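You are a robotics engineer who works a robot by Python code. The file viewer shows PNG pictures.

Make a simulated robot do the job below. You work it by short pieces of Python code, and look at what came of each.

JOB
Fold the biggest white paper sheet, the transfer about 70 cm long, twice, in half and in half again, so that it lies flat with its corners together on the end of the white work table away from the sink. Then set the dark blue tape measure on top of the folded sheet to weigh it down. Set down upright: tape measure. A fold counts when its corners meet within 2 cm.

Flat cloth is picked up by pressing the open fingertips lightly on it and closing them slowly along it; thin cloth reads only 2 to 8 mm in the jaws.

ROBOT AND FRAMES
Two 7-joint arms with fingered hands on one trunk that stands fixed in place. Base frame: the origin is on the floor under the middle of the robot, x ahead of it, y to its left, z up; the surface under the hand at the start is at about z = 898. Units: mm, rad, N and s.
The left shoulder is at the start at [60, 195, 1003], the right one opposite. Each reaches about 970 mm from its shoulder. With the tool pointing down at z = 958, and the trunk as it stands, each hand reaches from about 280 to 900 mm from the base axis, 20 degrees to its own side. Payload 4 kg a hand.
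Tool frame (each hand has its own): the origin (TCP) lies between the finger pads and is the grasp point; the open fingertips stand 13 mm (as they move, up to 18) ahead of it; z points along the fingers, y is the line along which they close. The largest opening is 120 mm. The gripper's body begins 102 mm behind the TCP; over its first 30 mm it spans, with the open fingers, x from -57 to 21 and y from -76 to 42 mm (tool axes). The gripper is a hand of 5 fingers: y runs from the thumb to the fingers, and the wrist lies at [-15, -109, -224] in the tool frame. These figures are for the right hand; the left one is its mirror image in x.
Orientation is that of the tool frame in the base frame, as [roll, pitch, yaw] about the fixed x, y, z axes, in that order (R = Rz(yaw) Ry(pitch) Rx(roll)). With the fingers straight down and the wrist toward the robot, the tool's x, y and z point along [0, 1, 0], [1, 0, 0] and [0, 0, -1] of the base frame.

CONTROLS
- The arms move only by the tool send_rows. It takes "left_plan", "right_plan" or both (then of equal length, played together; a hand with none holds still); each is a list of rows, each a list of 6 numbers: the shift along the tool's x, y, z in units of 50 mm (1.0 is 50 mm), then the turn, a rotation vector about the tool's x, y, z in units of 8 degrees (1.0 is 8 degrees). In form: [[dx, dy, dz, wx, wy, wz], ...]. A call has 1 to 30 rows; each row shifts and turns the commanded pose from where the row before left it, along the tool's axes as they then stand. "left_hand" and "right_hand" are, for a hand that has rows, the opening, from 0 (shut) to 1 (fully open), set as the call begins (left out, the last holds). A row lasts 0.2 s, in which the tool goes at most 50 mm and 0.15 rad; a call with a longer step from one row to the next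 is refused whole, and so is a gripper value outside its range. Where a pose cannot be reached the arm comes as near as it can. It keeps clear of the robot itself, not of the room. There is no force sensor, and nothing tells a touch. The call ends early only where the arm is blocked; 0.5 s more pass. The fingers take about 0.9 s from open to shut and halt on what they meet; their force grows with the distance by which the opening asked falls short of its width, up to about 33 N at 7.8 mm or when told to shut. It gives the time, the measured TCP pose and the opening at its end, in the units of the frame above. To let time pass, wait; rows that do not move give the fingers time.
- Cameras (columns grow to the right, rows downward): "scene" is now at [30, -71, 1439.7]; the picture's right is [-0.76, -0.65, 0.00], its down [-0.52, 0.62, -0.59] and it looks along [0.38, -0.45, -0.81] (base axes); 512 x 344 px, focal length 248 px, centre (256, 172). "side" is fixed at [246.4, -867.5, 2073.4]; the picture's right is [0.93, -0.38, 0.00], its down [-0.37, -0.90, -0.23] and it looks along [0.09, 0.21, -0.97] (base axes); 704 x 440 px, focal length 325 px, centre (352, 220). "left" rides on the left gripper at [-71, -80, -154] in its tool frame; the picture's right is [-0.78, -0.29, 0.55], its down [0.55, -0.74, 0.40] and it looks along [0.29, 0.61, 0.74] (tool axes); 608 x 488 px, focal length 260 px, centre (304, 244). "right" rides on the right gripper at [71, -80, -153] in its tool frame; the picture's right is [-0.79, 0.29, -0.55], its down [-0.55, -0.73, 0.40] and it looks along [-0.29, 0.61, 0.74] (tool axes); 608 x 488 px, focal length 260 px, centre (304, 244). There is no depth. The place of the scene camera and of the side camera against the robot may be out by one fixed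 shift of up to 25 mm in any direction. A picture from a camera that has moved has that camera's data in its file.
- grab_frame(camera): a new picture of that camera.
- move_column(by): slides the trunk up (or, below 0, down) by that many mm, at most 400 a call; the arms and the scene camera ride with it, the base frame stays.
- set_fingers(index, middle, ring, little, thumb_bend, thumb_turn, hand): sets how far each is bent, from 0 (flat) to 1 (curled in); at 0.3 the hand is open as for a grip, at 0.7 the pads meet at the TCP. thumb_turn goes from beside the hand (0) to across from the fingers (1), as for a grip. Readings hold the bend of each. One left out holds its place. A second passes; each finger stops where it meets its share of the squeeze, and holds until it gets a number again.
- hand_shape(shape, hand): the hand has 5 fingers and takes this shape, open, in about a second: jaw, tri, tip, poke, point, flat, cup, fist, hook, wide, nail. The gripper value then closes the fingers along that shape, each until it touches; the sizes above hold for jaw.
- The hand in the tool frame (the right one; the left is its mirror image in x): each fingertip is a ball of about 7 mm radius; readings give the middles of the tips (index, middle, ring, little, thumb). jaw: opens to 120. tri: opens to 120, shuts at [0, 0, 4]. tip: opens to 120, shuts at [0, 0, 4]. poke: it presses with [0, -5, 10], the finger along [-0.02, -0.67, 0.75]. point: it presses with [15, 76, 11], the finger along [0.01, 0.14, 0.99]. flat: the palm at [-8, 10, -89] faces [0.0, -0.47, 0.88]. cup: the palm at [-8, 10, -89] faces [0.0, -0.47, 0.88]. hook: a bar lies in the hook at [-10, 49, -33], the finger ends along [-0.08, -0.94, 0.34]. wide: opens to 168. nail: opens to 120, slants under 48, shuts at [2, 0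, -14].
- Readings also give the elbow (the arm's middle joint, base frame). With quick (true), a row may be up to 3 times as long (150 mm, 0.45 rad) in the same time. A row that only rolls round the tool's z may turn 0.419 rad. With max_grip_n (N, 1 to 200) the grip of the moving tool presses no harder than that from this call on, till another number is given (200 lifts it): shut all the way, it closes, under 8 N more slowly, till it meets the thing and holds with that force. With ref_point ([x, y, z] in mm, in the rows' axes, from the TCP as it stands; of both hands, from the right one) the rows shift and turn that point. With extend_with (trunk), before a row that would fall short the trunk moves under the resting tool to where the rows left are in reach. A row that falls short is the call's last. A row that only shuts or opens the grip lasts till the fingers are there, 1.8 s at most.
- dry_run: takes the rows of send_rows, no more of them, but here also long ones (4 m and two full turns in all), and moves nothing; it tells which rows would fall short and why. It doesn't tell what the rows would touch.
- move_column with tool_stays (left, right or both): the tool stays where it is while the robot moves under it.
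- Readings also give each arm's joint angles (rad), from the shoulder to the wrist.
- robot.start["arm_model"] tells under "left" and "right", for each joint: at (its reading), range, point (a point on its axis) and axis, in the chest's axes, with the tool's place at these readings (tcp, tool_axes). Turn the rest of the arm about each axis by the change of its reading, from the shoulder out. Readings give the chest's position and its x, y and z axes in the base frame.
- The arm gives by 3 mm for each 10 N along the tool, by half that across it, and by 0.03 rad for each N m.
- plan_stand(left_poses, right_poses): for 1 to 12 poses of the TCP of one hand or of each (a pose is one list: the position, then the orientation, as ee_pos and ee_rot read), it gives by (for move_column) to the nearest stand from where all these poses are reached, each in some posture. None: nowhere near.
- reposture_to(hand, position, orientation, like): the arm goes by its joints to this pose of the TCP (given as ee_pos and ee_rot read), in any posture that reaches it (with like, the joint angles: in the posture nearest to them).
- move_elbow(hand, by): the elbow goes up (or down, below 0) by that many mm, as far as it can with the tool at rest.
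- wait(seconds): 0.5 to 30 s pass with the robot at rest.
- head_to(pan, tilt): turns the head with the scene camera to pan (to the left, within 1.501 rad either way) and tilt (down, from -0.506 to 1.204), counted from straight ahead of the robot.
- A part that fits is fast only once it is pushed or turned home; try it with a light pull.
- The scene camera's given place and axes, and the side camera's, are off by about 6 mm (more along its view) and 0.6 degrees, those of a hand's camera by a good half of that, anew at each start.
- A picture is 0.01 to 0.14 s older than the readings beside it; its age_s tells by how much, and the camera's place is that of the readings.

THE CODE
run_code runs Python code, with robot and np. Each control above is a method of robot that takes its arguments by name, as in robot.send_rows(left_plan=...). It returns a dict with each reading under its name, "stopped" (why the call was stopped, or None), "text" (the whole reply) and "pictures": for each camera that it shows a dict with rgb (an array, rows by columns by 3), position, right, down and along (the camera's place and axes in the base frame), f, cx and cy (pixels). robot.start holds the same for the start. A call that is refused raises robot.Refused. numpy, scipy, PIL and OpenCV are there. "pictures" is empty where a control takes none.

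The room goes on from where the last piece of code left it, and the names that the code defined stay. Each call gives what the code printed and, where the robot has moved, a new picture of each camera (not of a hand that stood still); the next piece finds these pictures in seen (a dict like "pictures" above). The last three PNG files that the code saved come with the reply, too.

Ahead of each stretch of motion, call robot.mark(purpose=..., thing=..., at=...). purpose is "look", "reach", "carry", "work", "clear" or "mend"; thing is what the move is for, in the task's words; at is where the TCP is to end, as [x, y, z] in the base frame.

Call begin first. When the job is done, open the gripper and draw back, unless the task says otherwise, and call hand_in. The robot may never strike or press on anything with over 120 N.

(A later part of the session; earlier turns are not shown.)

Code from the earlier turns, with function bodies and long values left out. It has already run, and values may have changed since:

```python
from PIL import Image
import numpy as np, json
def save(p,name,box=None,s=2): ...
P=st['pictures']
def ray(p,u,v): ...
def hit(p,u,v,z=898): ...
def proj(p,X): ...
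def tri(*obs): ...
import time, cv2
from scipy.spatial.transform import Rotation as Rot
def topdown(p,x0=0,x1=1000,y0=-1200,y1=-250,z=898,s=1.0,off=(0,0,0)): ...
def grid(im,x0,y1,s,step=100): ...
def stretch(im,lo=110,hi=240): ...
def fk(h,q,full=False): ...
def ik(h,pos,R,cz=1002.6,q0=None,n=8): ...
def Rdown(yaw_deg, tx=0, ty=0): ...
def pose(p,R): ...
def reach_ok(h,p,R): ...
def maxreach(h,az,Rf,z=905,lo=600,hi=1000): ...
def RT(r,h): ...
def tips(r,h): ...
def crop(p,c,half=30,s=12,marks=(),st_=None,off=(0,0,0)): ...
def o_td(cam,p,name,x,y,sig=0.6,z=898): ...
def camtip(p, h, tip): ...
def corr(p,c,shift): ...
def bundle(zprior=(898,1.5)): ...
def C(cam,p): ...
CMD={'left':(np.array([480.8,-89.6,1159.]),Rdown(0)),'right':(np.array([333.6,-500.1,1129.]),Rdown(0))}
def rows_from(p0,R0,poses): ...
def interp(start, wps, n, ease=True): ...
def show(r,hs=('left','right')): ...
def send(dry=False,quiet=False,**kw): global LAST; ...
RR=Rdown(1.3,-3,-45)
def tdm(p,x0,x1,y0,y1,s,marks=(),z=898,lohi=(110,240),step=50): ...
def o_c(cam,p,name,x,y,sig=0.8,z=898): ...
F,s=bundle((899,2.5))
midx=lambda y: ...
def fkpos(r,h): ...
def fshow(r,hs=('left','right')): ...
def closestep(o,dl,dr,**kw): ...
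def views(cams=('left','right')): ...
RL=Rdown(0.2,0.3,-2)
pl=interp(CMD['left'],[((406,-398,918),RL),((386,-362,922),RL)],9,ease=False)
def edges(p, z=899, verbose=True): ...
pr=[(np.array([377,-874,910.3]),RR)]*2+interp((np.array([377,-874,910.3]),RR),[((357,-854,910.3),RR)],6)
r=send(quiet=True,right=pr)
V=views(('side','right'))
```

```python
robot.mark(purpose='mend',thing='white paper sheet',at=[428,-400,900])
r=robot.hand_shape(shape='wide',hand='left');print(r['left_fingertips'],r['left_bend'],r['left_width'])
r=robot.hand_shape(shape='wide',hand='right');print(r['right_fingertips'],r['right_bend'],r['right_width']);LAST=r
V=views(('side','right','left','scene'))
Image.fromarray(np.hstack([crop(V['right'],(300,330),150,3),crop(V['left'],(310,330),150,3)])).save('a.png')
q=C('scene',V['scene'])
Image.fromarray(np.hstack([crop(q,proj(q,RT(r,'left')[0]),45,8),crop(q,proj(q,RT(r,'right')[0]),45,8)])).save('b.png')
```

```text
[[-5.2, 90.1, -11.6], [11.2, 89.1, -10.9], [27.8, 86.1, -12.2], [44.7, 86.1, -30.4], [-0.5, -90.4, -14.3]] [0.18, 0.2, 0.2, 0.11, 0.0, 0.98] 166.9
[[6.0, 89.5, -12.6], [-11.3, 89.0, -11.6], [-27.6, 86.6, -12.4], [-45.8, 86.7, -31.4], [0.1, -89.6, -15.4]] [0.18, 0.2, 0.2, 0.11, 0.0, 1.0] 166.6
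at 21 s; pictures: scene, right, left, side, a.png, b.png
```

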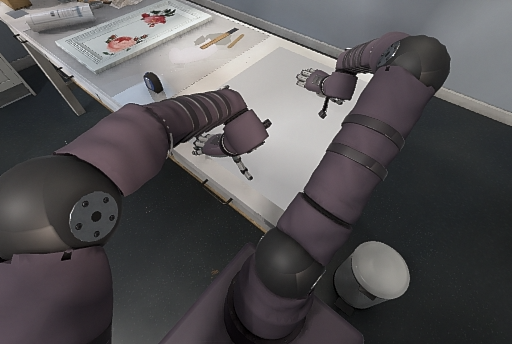

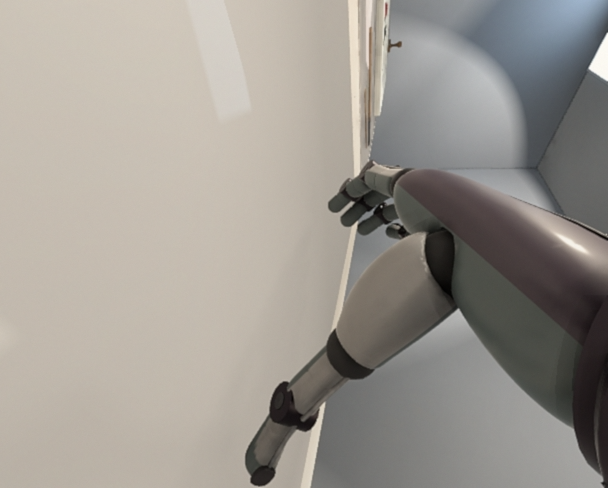

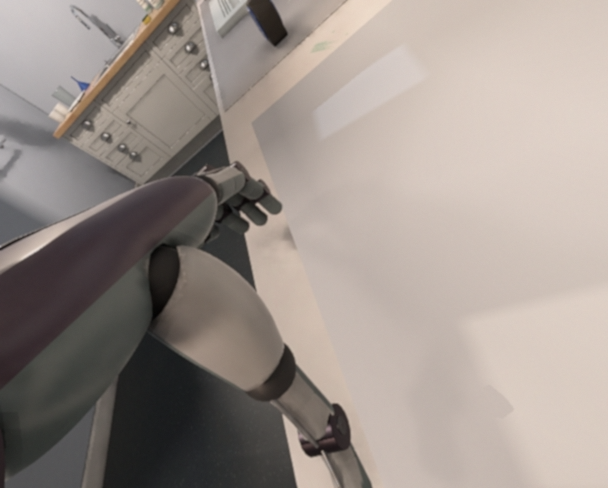

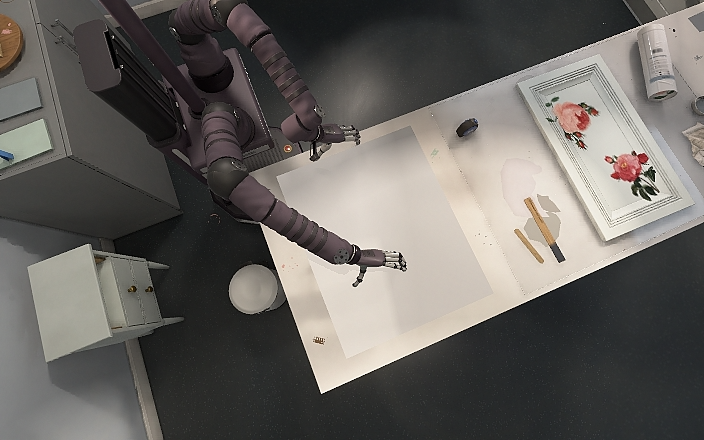

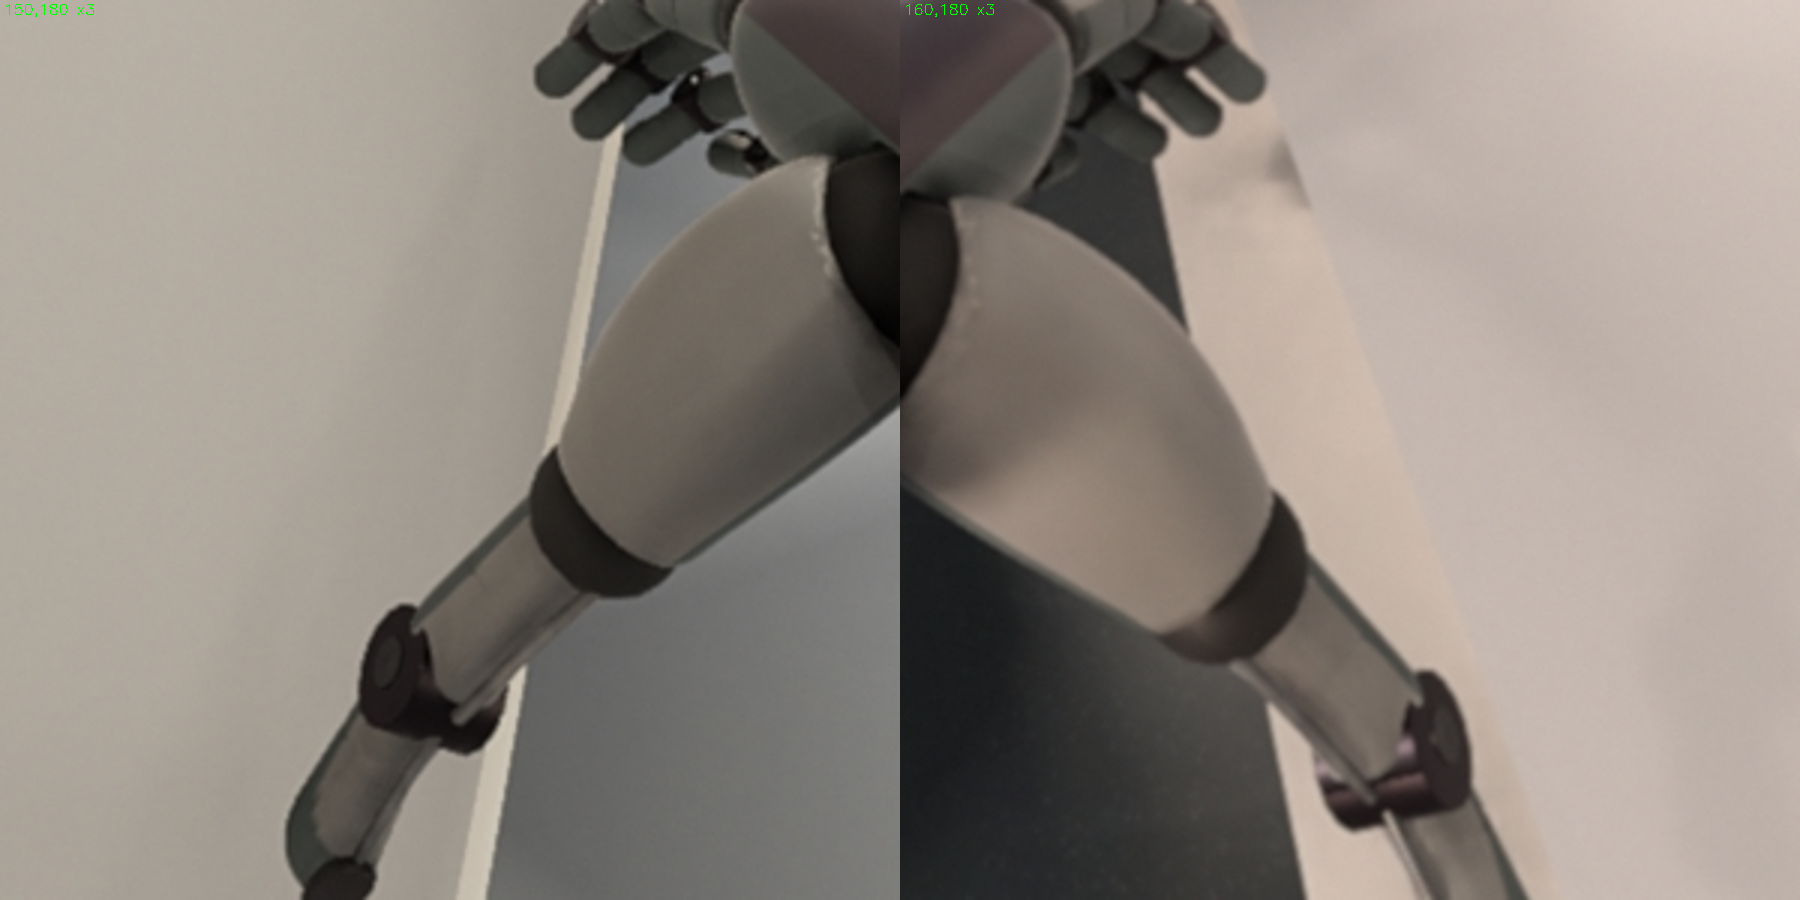

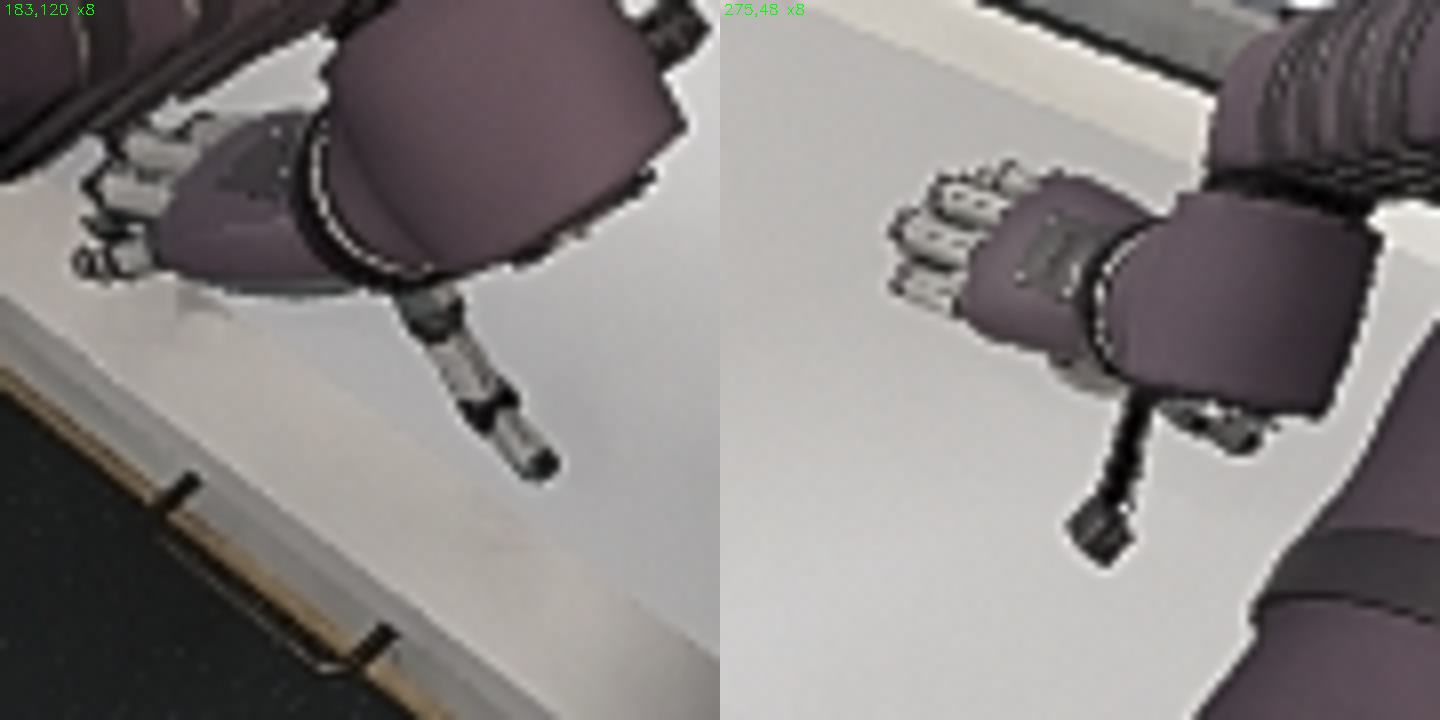

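```python
from scipy.optimize import brentq
def stance(tf,tt,yaw,ty,mid,zc):
    # pose that puts finger tip tf and thumb tip tt level at height zc, their middle over mid
    tf,tt=np.array(tf,float),np.array(tt,float)
    Rf=lambda a: Rot.from_rotvec(np.radians(a)*Rdown(yaw)[:,0]).as_matrix()@Rdown(yaw,0,ty)
    a=brentq(lambda a:(Rf(a)@(tf-tt))[2],-40,40);R=Rf(a)
    return np.r_[mid,zc]-R@(tf+tt)/2,R
WL=([3,89.6,-11.3],[-0.4,-90,-14.5]);WR=([6,89.5,-12.2],[0,-90,-15])
pL,RL=stance(*WL,0.2,0,(427.5,-410),905.3)
pR,RR=stance(*WR,0.2,-33,(385,-940),922)
print(pL,pR,robot.plan_stand(right_poses=[pose(pR-[0,0,18],RR)])['by'])
robot.mark(purpose='mend',thing='white paper sheet',at=list(map(float,pL)))
pl=interp(CMD['left'],[(pL+[-5,5,12],RL),(pL,RL)],8)
pr=interp(CMD['right'],[(pR+[-10,35,10],RR),(pR,RR)],8)
r=send(quiet=True,left=pl,right=pr);fshow(r)
r=send(quiet=True,left=[(pL-[0,0,2.5],RL)]);fshow(r,['left'])
```

```text
[ 427.9 -411.3  892.4] [ 385.6 -949.9  912.2] 0.0
  left cmd [ 427.9 -411.3  892.4] e [-0.4 -0.2 -0.9] efk [ 0.1 -0.3  2.2] rot [ 0.3 -0.3 -0.2] [-0.  -0.4 -0.2] w 167.8 [0.18, 0.19, 0.17, 0.06, 0.0, 0.97]
    tool [[-5.5, 90.9, -13.7], [11.1, 90.6, -12.1], [0.1, -90.7, -15.4]] base [[518.3, -416.3, 906.4], [517.9, -399.7, 904.7], [336.6, -412.0, 905.8]]
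  right cmd [ 385.6 -949.9  912.2] e [-1.7  0.6  0.5] efk [-0.9  0.3  2.3] rot [ 0.2 -0.1  0.1] [ 0.1 -0.1  0.2] w 167.9 [0.17, 0.19, 0.16, 0.04, 0.0, 0.99]
    tool [[5.9, 91.2, -12.5], [-11.1, 91.4, -12.8], [0.1, -89.6, -15.4]] base [[474.8, -937.6, 922.7], [474.8, -951.6, 932.2], [294.0, -940.8, 922.9]]
  left cmd [ 427.9 -411.3  889.9] e [-0.1 -0.7  1.2] efk [-0.   1.   3.5] rot [ 0.2 -0.3 -0.2] [-0.  -0.4 -0.2] w 167.8 [0.18, 0.19, 0.17, 0.06, 0.0, 0.97]
    tool [[-5.5, 90.9, -13.7], [11.1, 91.0, -13.9], [-0.4, -90.5, -15.4]] base [[518.5, -416.8, 906.2], [518.5, -400.2, 906.3], [337.1, -413.0, 905.2]]
at 24 s; pictures: scene, right, left, side
```

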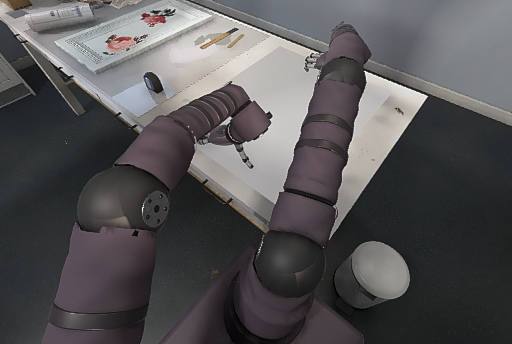

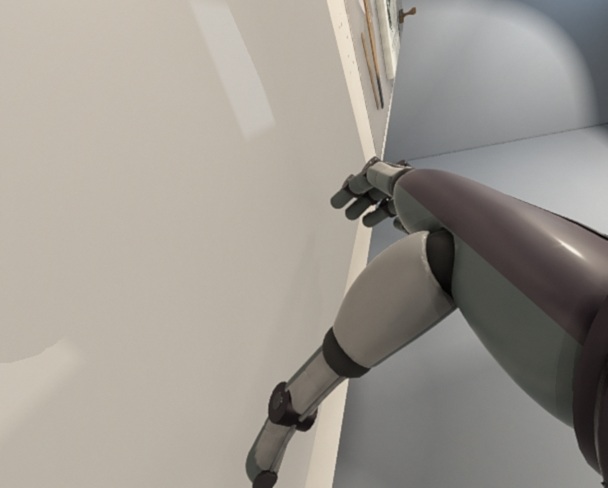

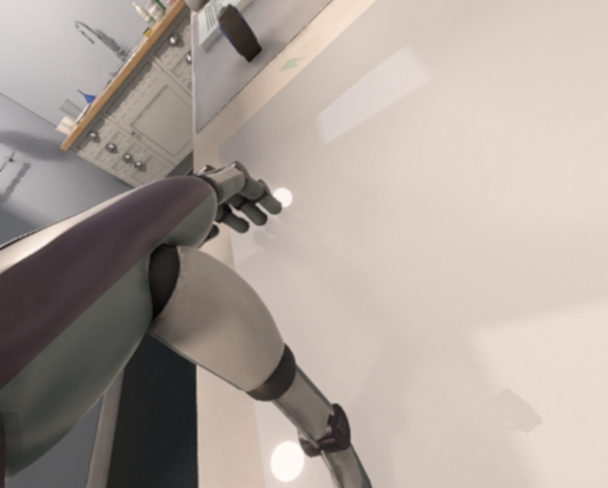

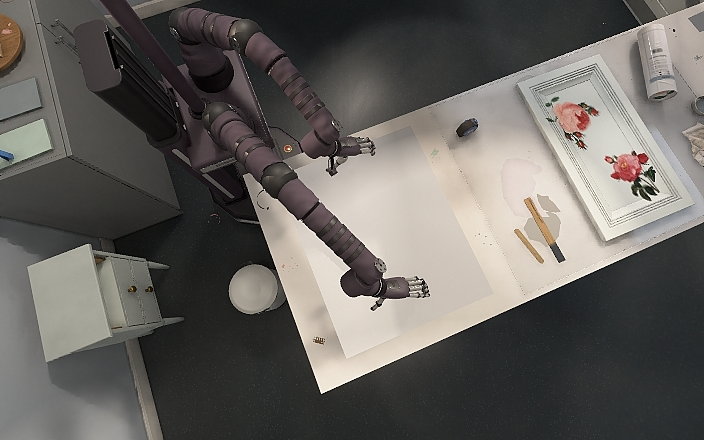

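```python
robot.mark(purpose='mend',thing='white paper sheet',at=[383,-369,889.4])
r=send(quiet=True,left=interp(CMD['left'],[(pL+[-45,42,-3],RL)],8));fshow(r,['left'])
def sideview(name='a.png',x0=0,x1=800,y0=-1130,y1=-230,s=1.2,marks=(),z=899,lohi=(110,240)):
    p=robot.grab_frame(camera='side')['pictures']['side']
    Image.fromarray(tdm(C('side',p),x0,x1,y0,y1,s,marks,z=z,step=100,lohi=lohi)).save(name);return p
sideview(marks=[(147.5,-359),(707,-357),(709,-1054),(151,-1057)]);
```

```text
left cmd [ 382.9 -369.3  889.4] e [-0.2 -0.7  2.4] efk [-0.1  1.3  3. ] rot [-0.3  0.  -0.2] [-0.2 -0.1 -0.2] w 166.8 [0.18, 0.18, 0.17, 0.06, 0.0, 1.0]
    tool [[-5.5, 90.9, -13.7], [10.5, 91.8, -11.5], [-0.4, -89.6, -16.7]] base [[473.3, -374.9, 907.6], [474.1, -358.9, 905.4], [292.7, -371.0, 906.5]]
at 26 s; pictures: scene, left, side, a.png
```

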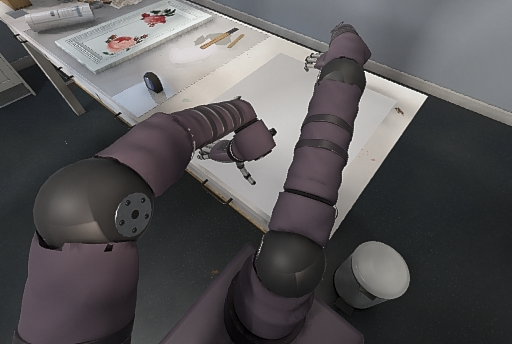

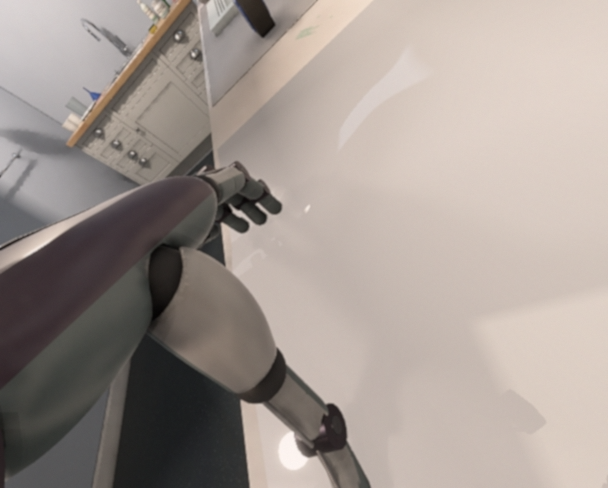

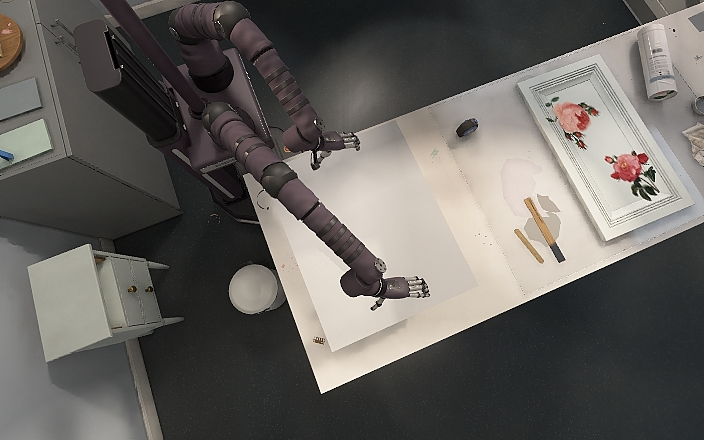

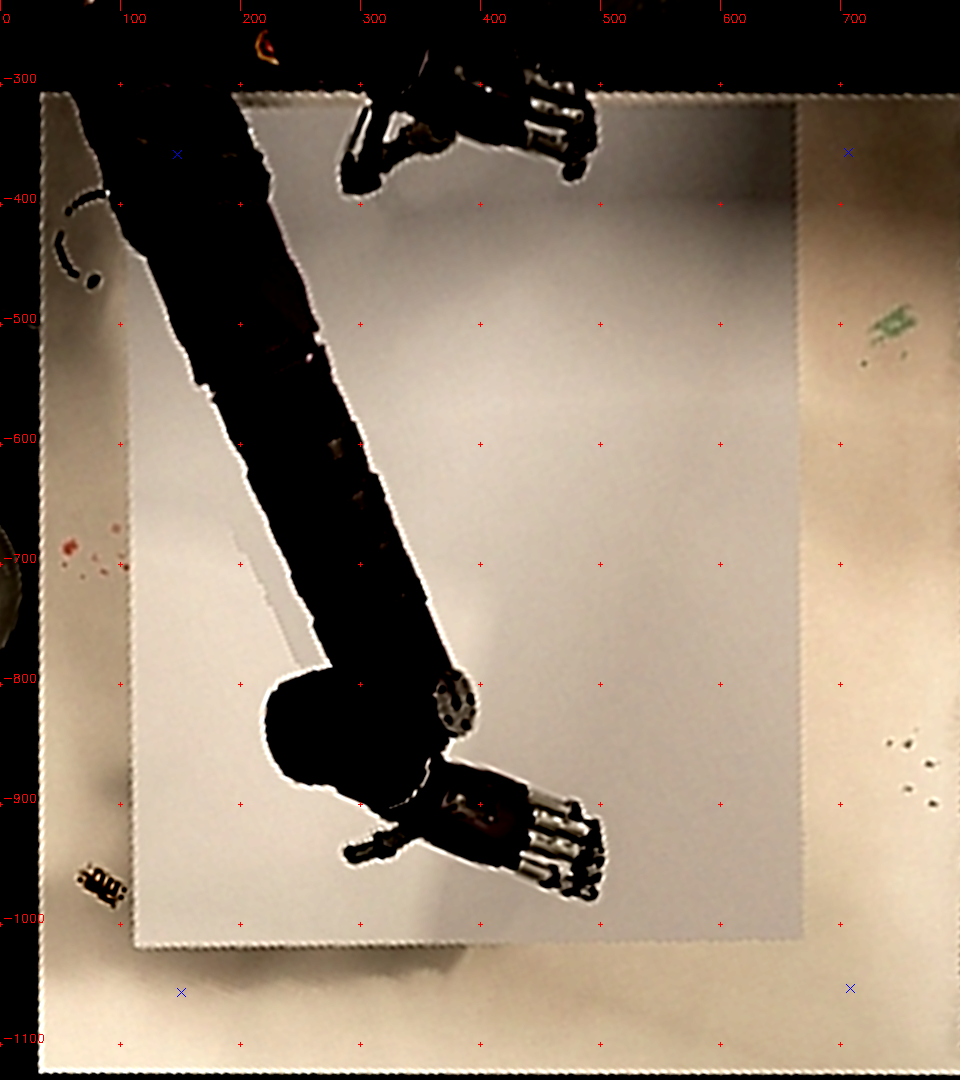

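```python
WR=([5.9,91,-12.5],[0.1,-89.6,-15.4])
pR,RR=stance(*WR,0.4,-33,(388.6,-940),902.7)
robot.mark(purpose='work',thing='white paper sheet',at=list(map(float,pR)))
r=send(quiet=True,right=interp(CMD['right'],[(pR,RR)],4));fshow(r,['right'])
GL=CMD['left'][0].copy();GR=pR.copy()
r=closestep(0.95,4,4)
V=views(('left','right'))
Image.fromarray(np.hstack([V['left']['rgb'],V['right']['rgb']])).save('b.png')
sideview();
```

```text
right cmd [ 388.3 -950.1  892.6] e [ 0.1 -0.4  2.4] efk [0.9 1.3 3.3] rot [ 0.1 -0.  -0.1] [ 0.  -0.1 -0.1] w 167.9 [0.17, 0.19, 0.16, 0.04, 0.0, 1.0]
    tool [[5.9, 91.2, -12.5], [-11.1, 91.4, -12.8], [-0.1, -91.6, -16.4]] base [[479.3, -938.0, 904.9], [479.3, -952.1, 914.4], [296.4, -942.4, 906.1]]
  left cmd [ 382.9 -369.3  893.4] e [-4.6 -2.6  8.4] efk [-5.  -1.5  7.7] rot [ 1.2 -0.6 -0.2] [ 1.2 -0.5 -0.1] w 161.7 [0.29, 0.25, 0.2, 0.12, 0.09, 1.0]
    tool [[-5.5, 71.1, -4.6], [10.7, 78.6, -9.1], [-3.6, -75.2, -3.9]] base [[449.4, -376.9, 906.2], [456.9, -360.6, 910.5], [303.1, -375.9, 906.0]]
  right cmd [ 388.2 -947.9  896. ] e [-4.3  1.3  8.5] efk [-4.5  1.7  9.5] rot [ 0.7 -0.3 -0.1] [ 0.7 -0.5  0.1] w 160.8 [0.29, 0.25, 0.2, 0.12, 0.12, 1.0]
    tool [[4.8, 70.5, -5.2], [-11.8, 79.5, -9.0], [-4.5, -68.3, -2.1]] base [[454.3, -939.6, 907.6], [463.1, -951.4, 920.1], [315.5, -949.4, 907.4]]
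at 29 s; pictures: scene, right, left, side, b.png, a.png
```

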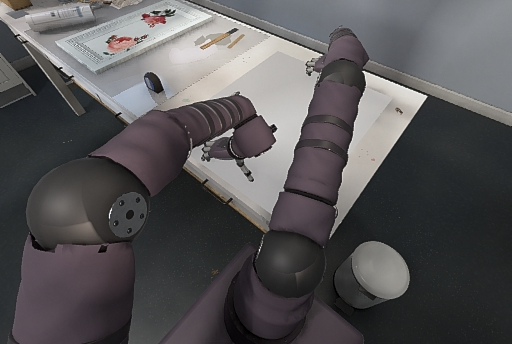

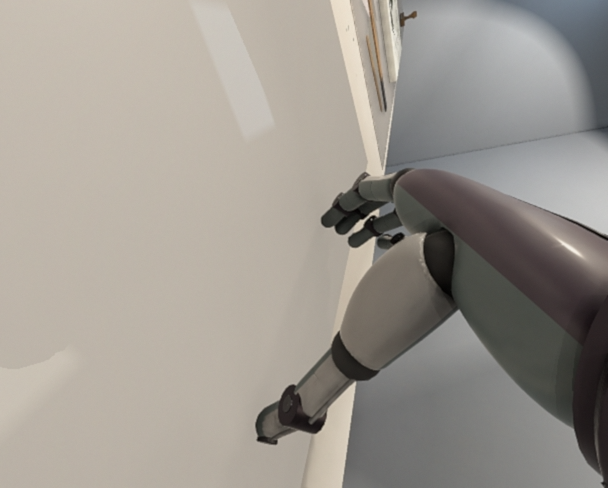

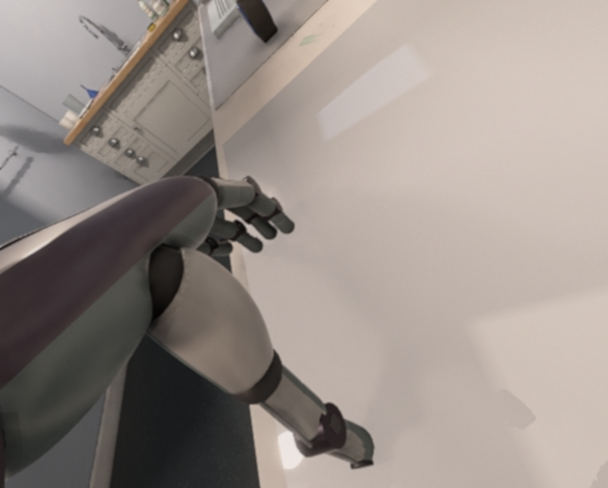

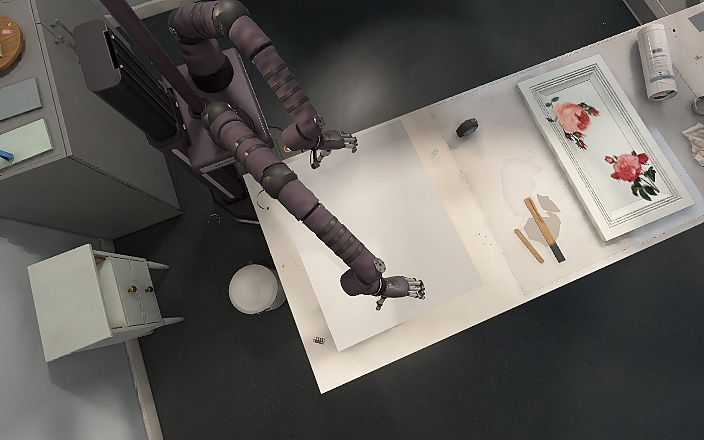

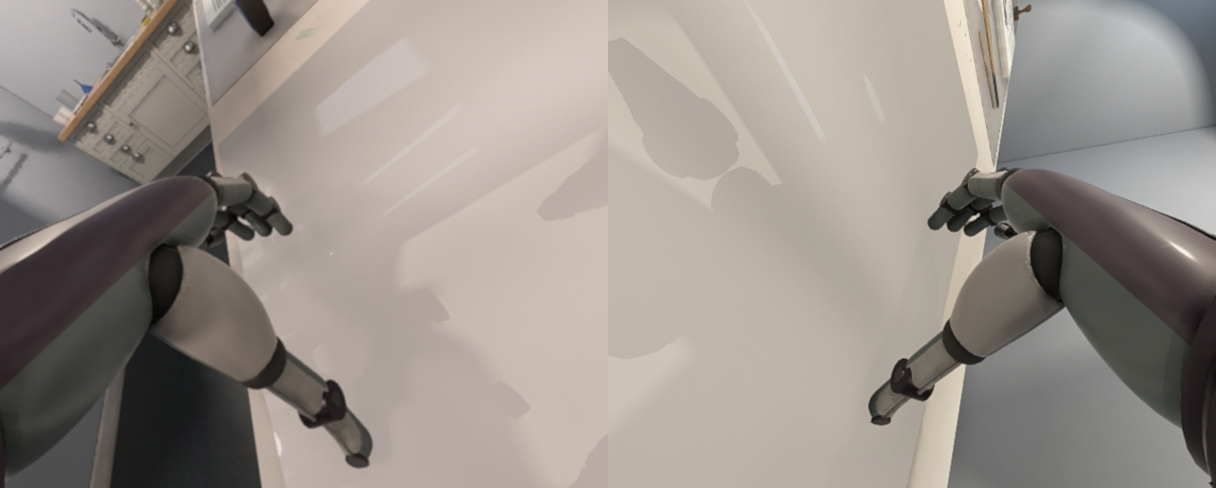

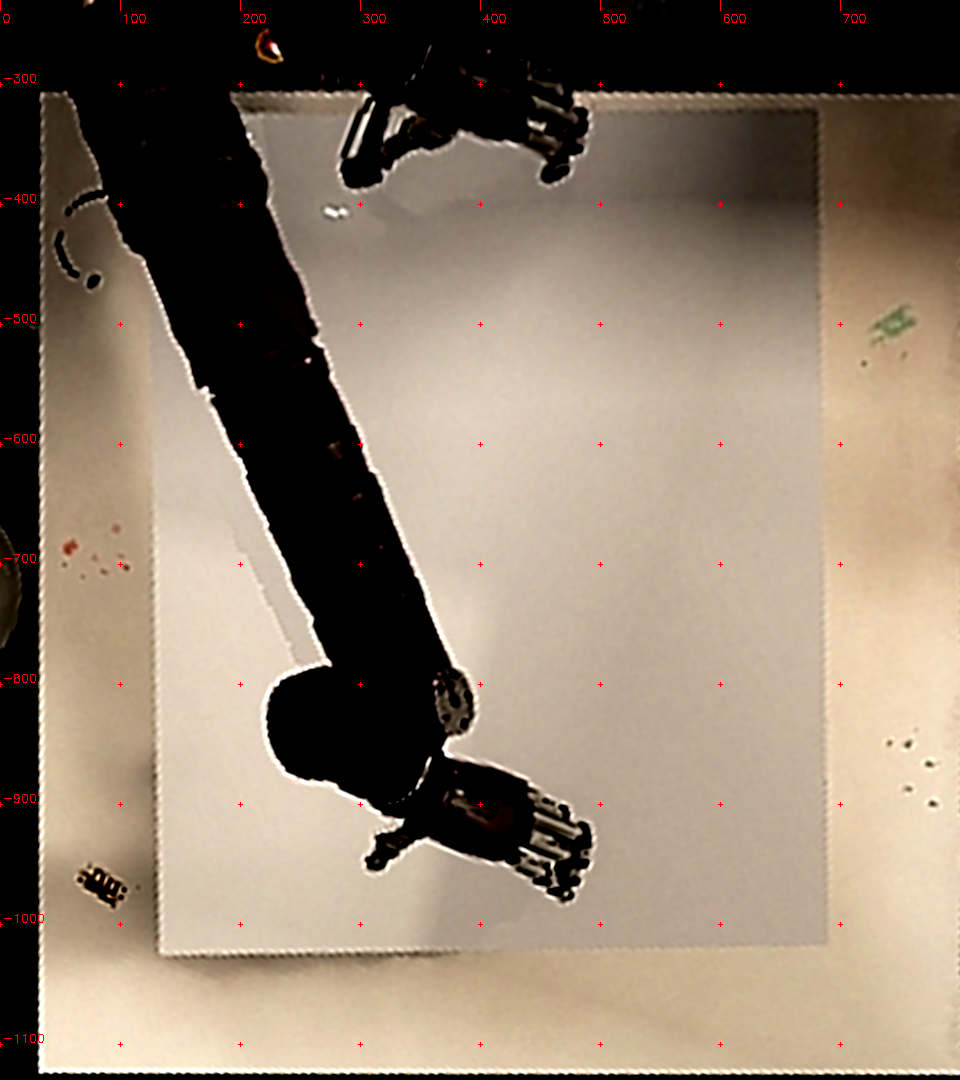

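```python
r=robot.wait(seconds=1.0);LAST=r;fshow(r)
V=views(('left','right'))
Image.fromarray(np.hstack([stretch(V['left']['rgb'],100,220),stretch(V['right']['rgb'],100,220)])).resize((1824,732),Image.LANCZOS).save('b.png')
sideview();
```

```text
left cmd [ 382.9 -369.3  893.4] e [ 0.4 -2.3  8. ] efk [-0.8 -0.7  8.7] rot [ 0.3 -0.4 -0.3] [ 0.2 -0.4 -0.3] w 143.9 [0.25, 0.25, 0.27, 0.26, 0.37, 1.0]
    tool [[-6.1, 78.1, -1.8], [9.7, 79.9, -3.1], [-3.2, -78.0, -5.0]] base [[461.4, -377.0, 904.2], [463.1, -361.1, 905.4], [305.3, -375.5, 905.4]]
  right cmd [ 388.2 -947.9  896. ] e [-0.2  0.5  6.8] efk [-0.4  2.4  7.2] rot [-0.3 -0.3  0.1] [-0.4 -0.3  0. ] w 143.9 [0.25, 0.25, 0.27, 0.25, 0.05, 1.0]
    tool [[4.4, 77.0, -2.0], [-11.3, 77.3, -3.1], [-3.5, -78.5, -5.6]] base [[464.9, -942.0, 904.9], [465.0, -954.5, 914.4], [309.3, -947.9, 906.5]]
at 30 s; pictures: scene, side, b.png, a.png
```

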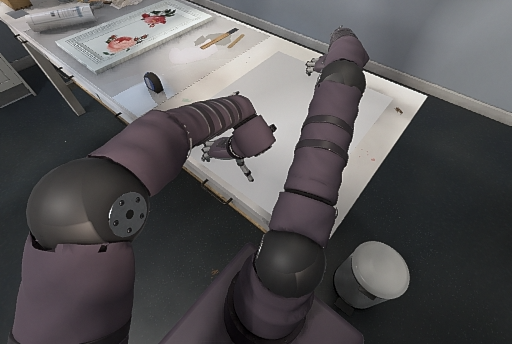

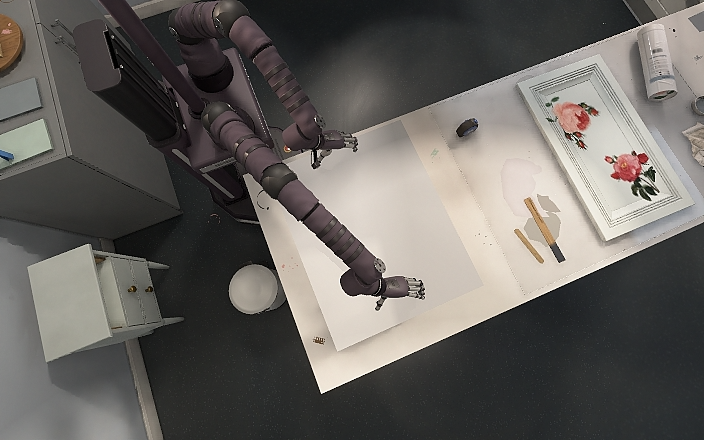

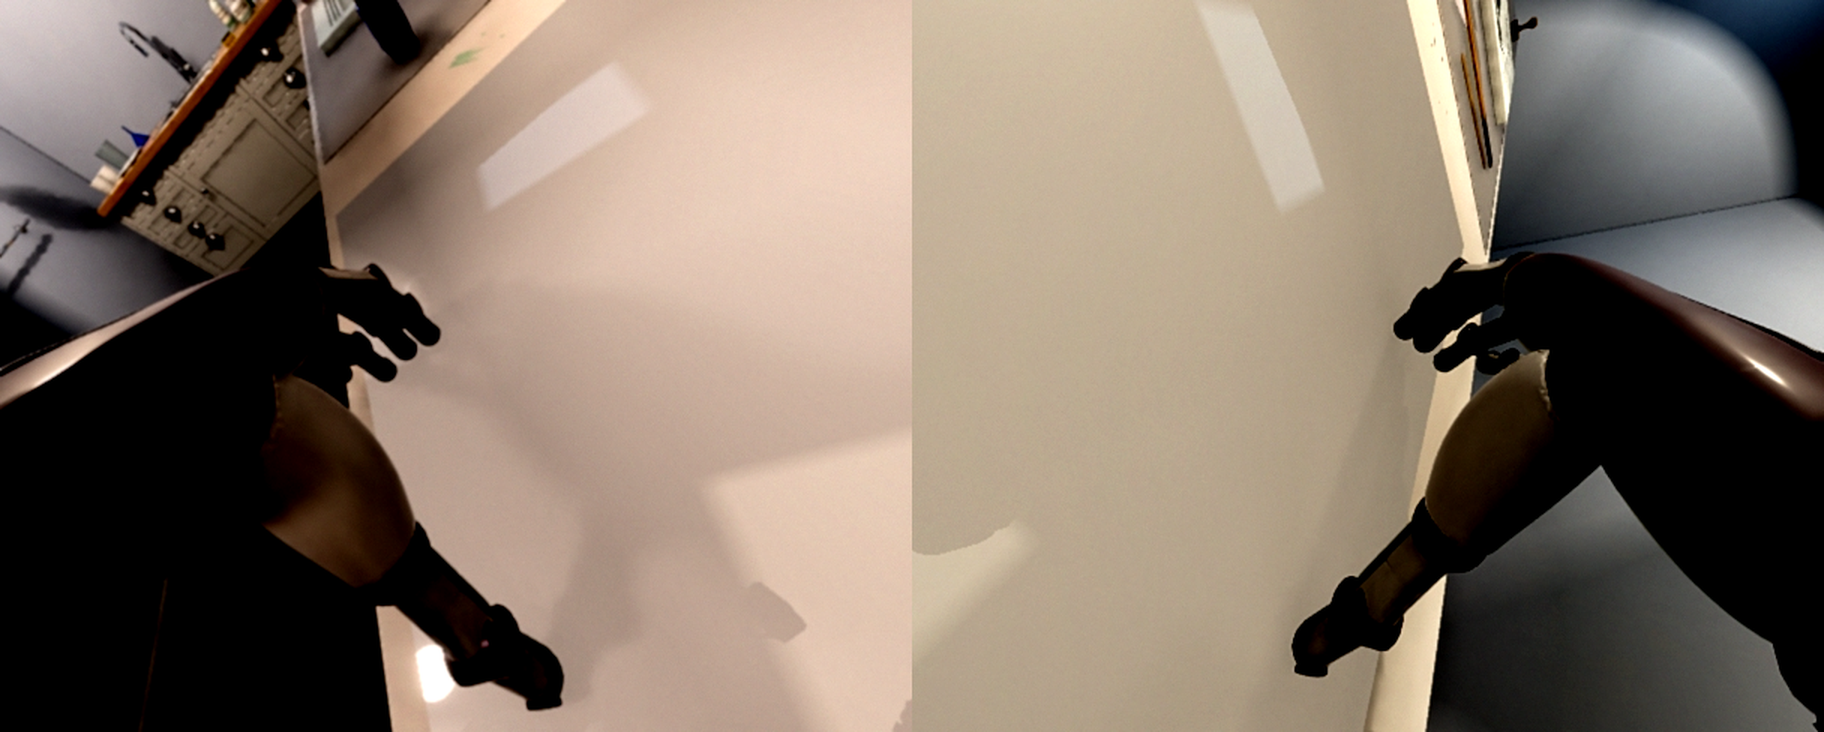

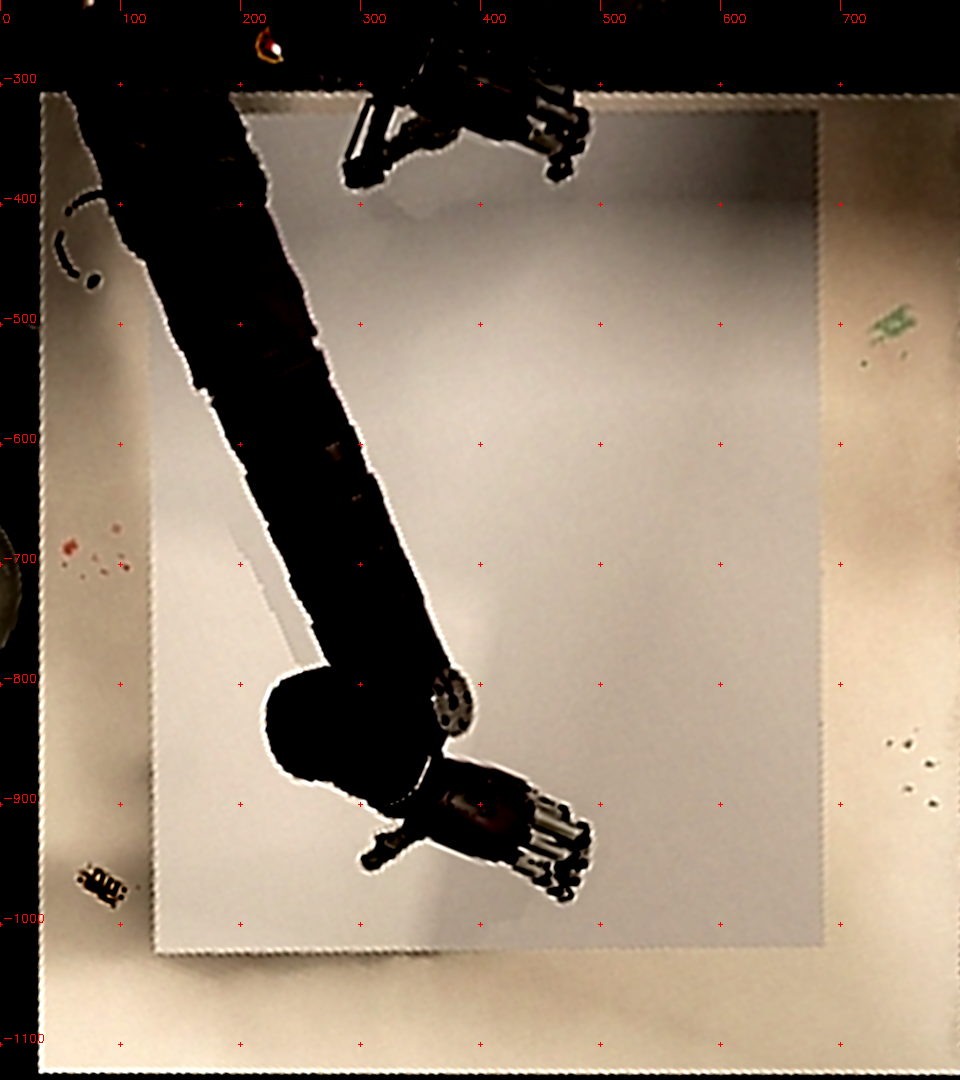

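```python
robot.mark(purpose='clear',thing='white paper sheet',at=[383,-369,910])
r=send(quiet=True,left=interp(CMD['left'],[(CMD['left'][0]+[0,0,17],RL)],3),right=interp(CMD['right'],[(CMD['right'][0]+[0,8,17],RR)],3));fshow(r)
V=views(('side','scene'))
save(V['side'],'a.png',(0,0,400,440),2.5)
save(V['scene'],'b.png',None,2)
save(P['side'],'c.png',(60,0,330,300),3.5)
```

```text
left cmd [ 382.9 -369.3  910.4] e [-0.9 -0.8  0.8] efk [-2.1  0.2  1.6] rot [ 0.   0.1 -0.2] [ 0.1  0.  -0.1] w 158.9 [0.2, 0.21, 0.22, 0.1, 0.0, 1.0]
    tool [[-6.3, 86.5, -8.9], [10.7, 86.7, -8.9], [-1.8, -87.0, -11.1]] base [[468.4, -375.9, 921.6], [468.5, -358.9, 921.6], [294.8, -372.5, 920.8]]
  right cmd [ 388.2 -939.9  913. ] e [-0.1  1.6  1.7] efk [-1.8  0.7  3.5] rot [-0.   0.  -0.1] [-0.1 -0.1 -0.1] w 158.2 [0.2, 0.21, 0.2, 0.09, 0.0, 1.0]
    tool [[5.7, 87.3, -8.0], [-10.9, 86.5, -7.6], [0.6, -86.0, -11.0]] base [[475.2, -928.5, 921.0], [474.2, -942.6, 929.7], [301.8, -932.5, 921.0]]
at 32 s; pictures: scene, right, left, side, a.png, b.png, c.png
```

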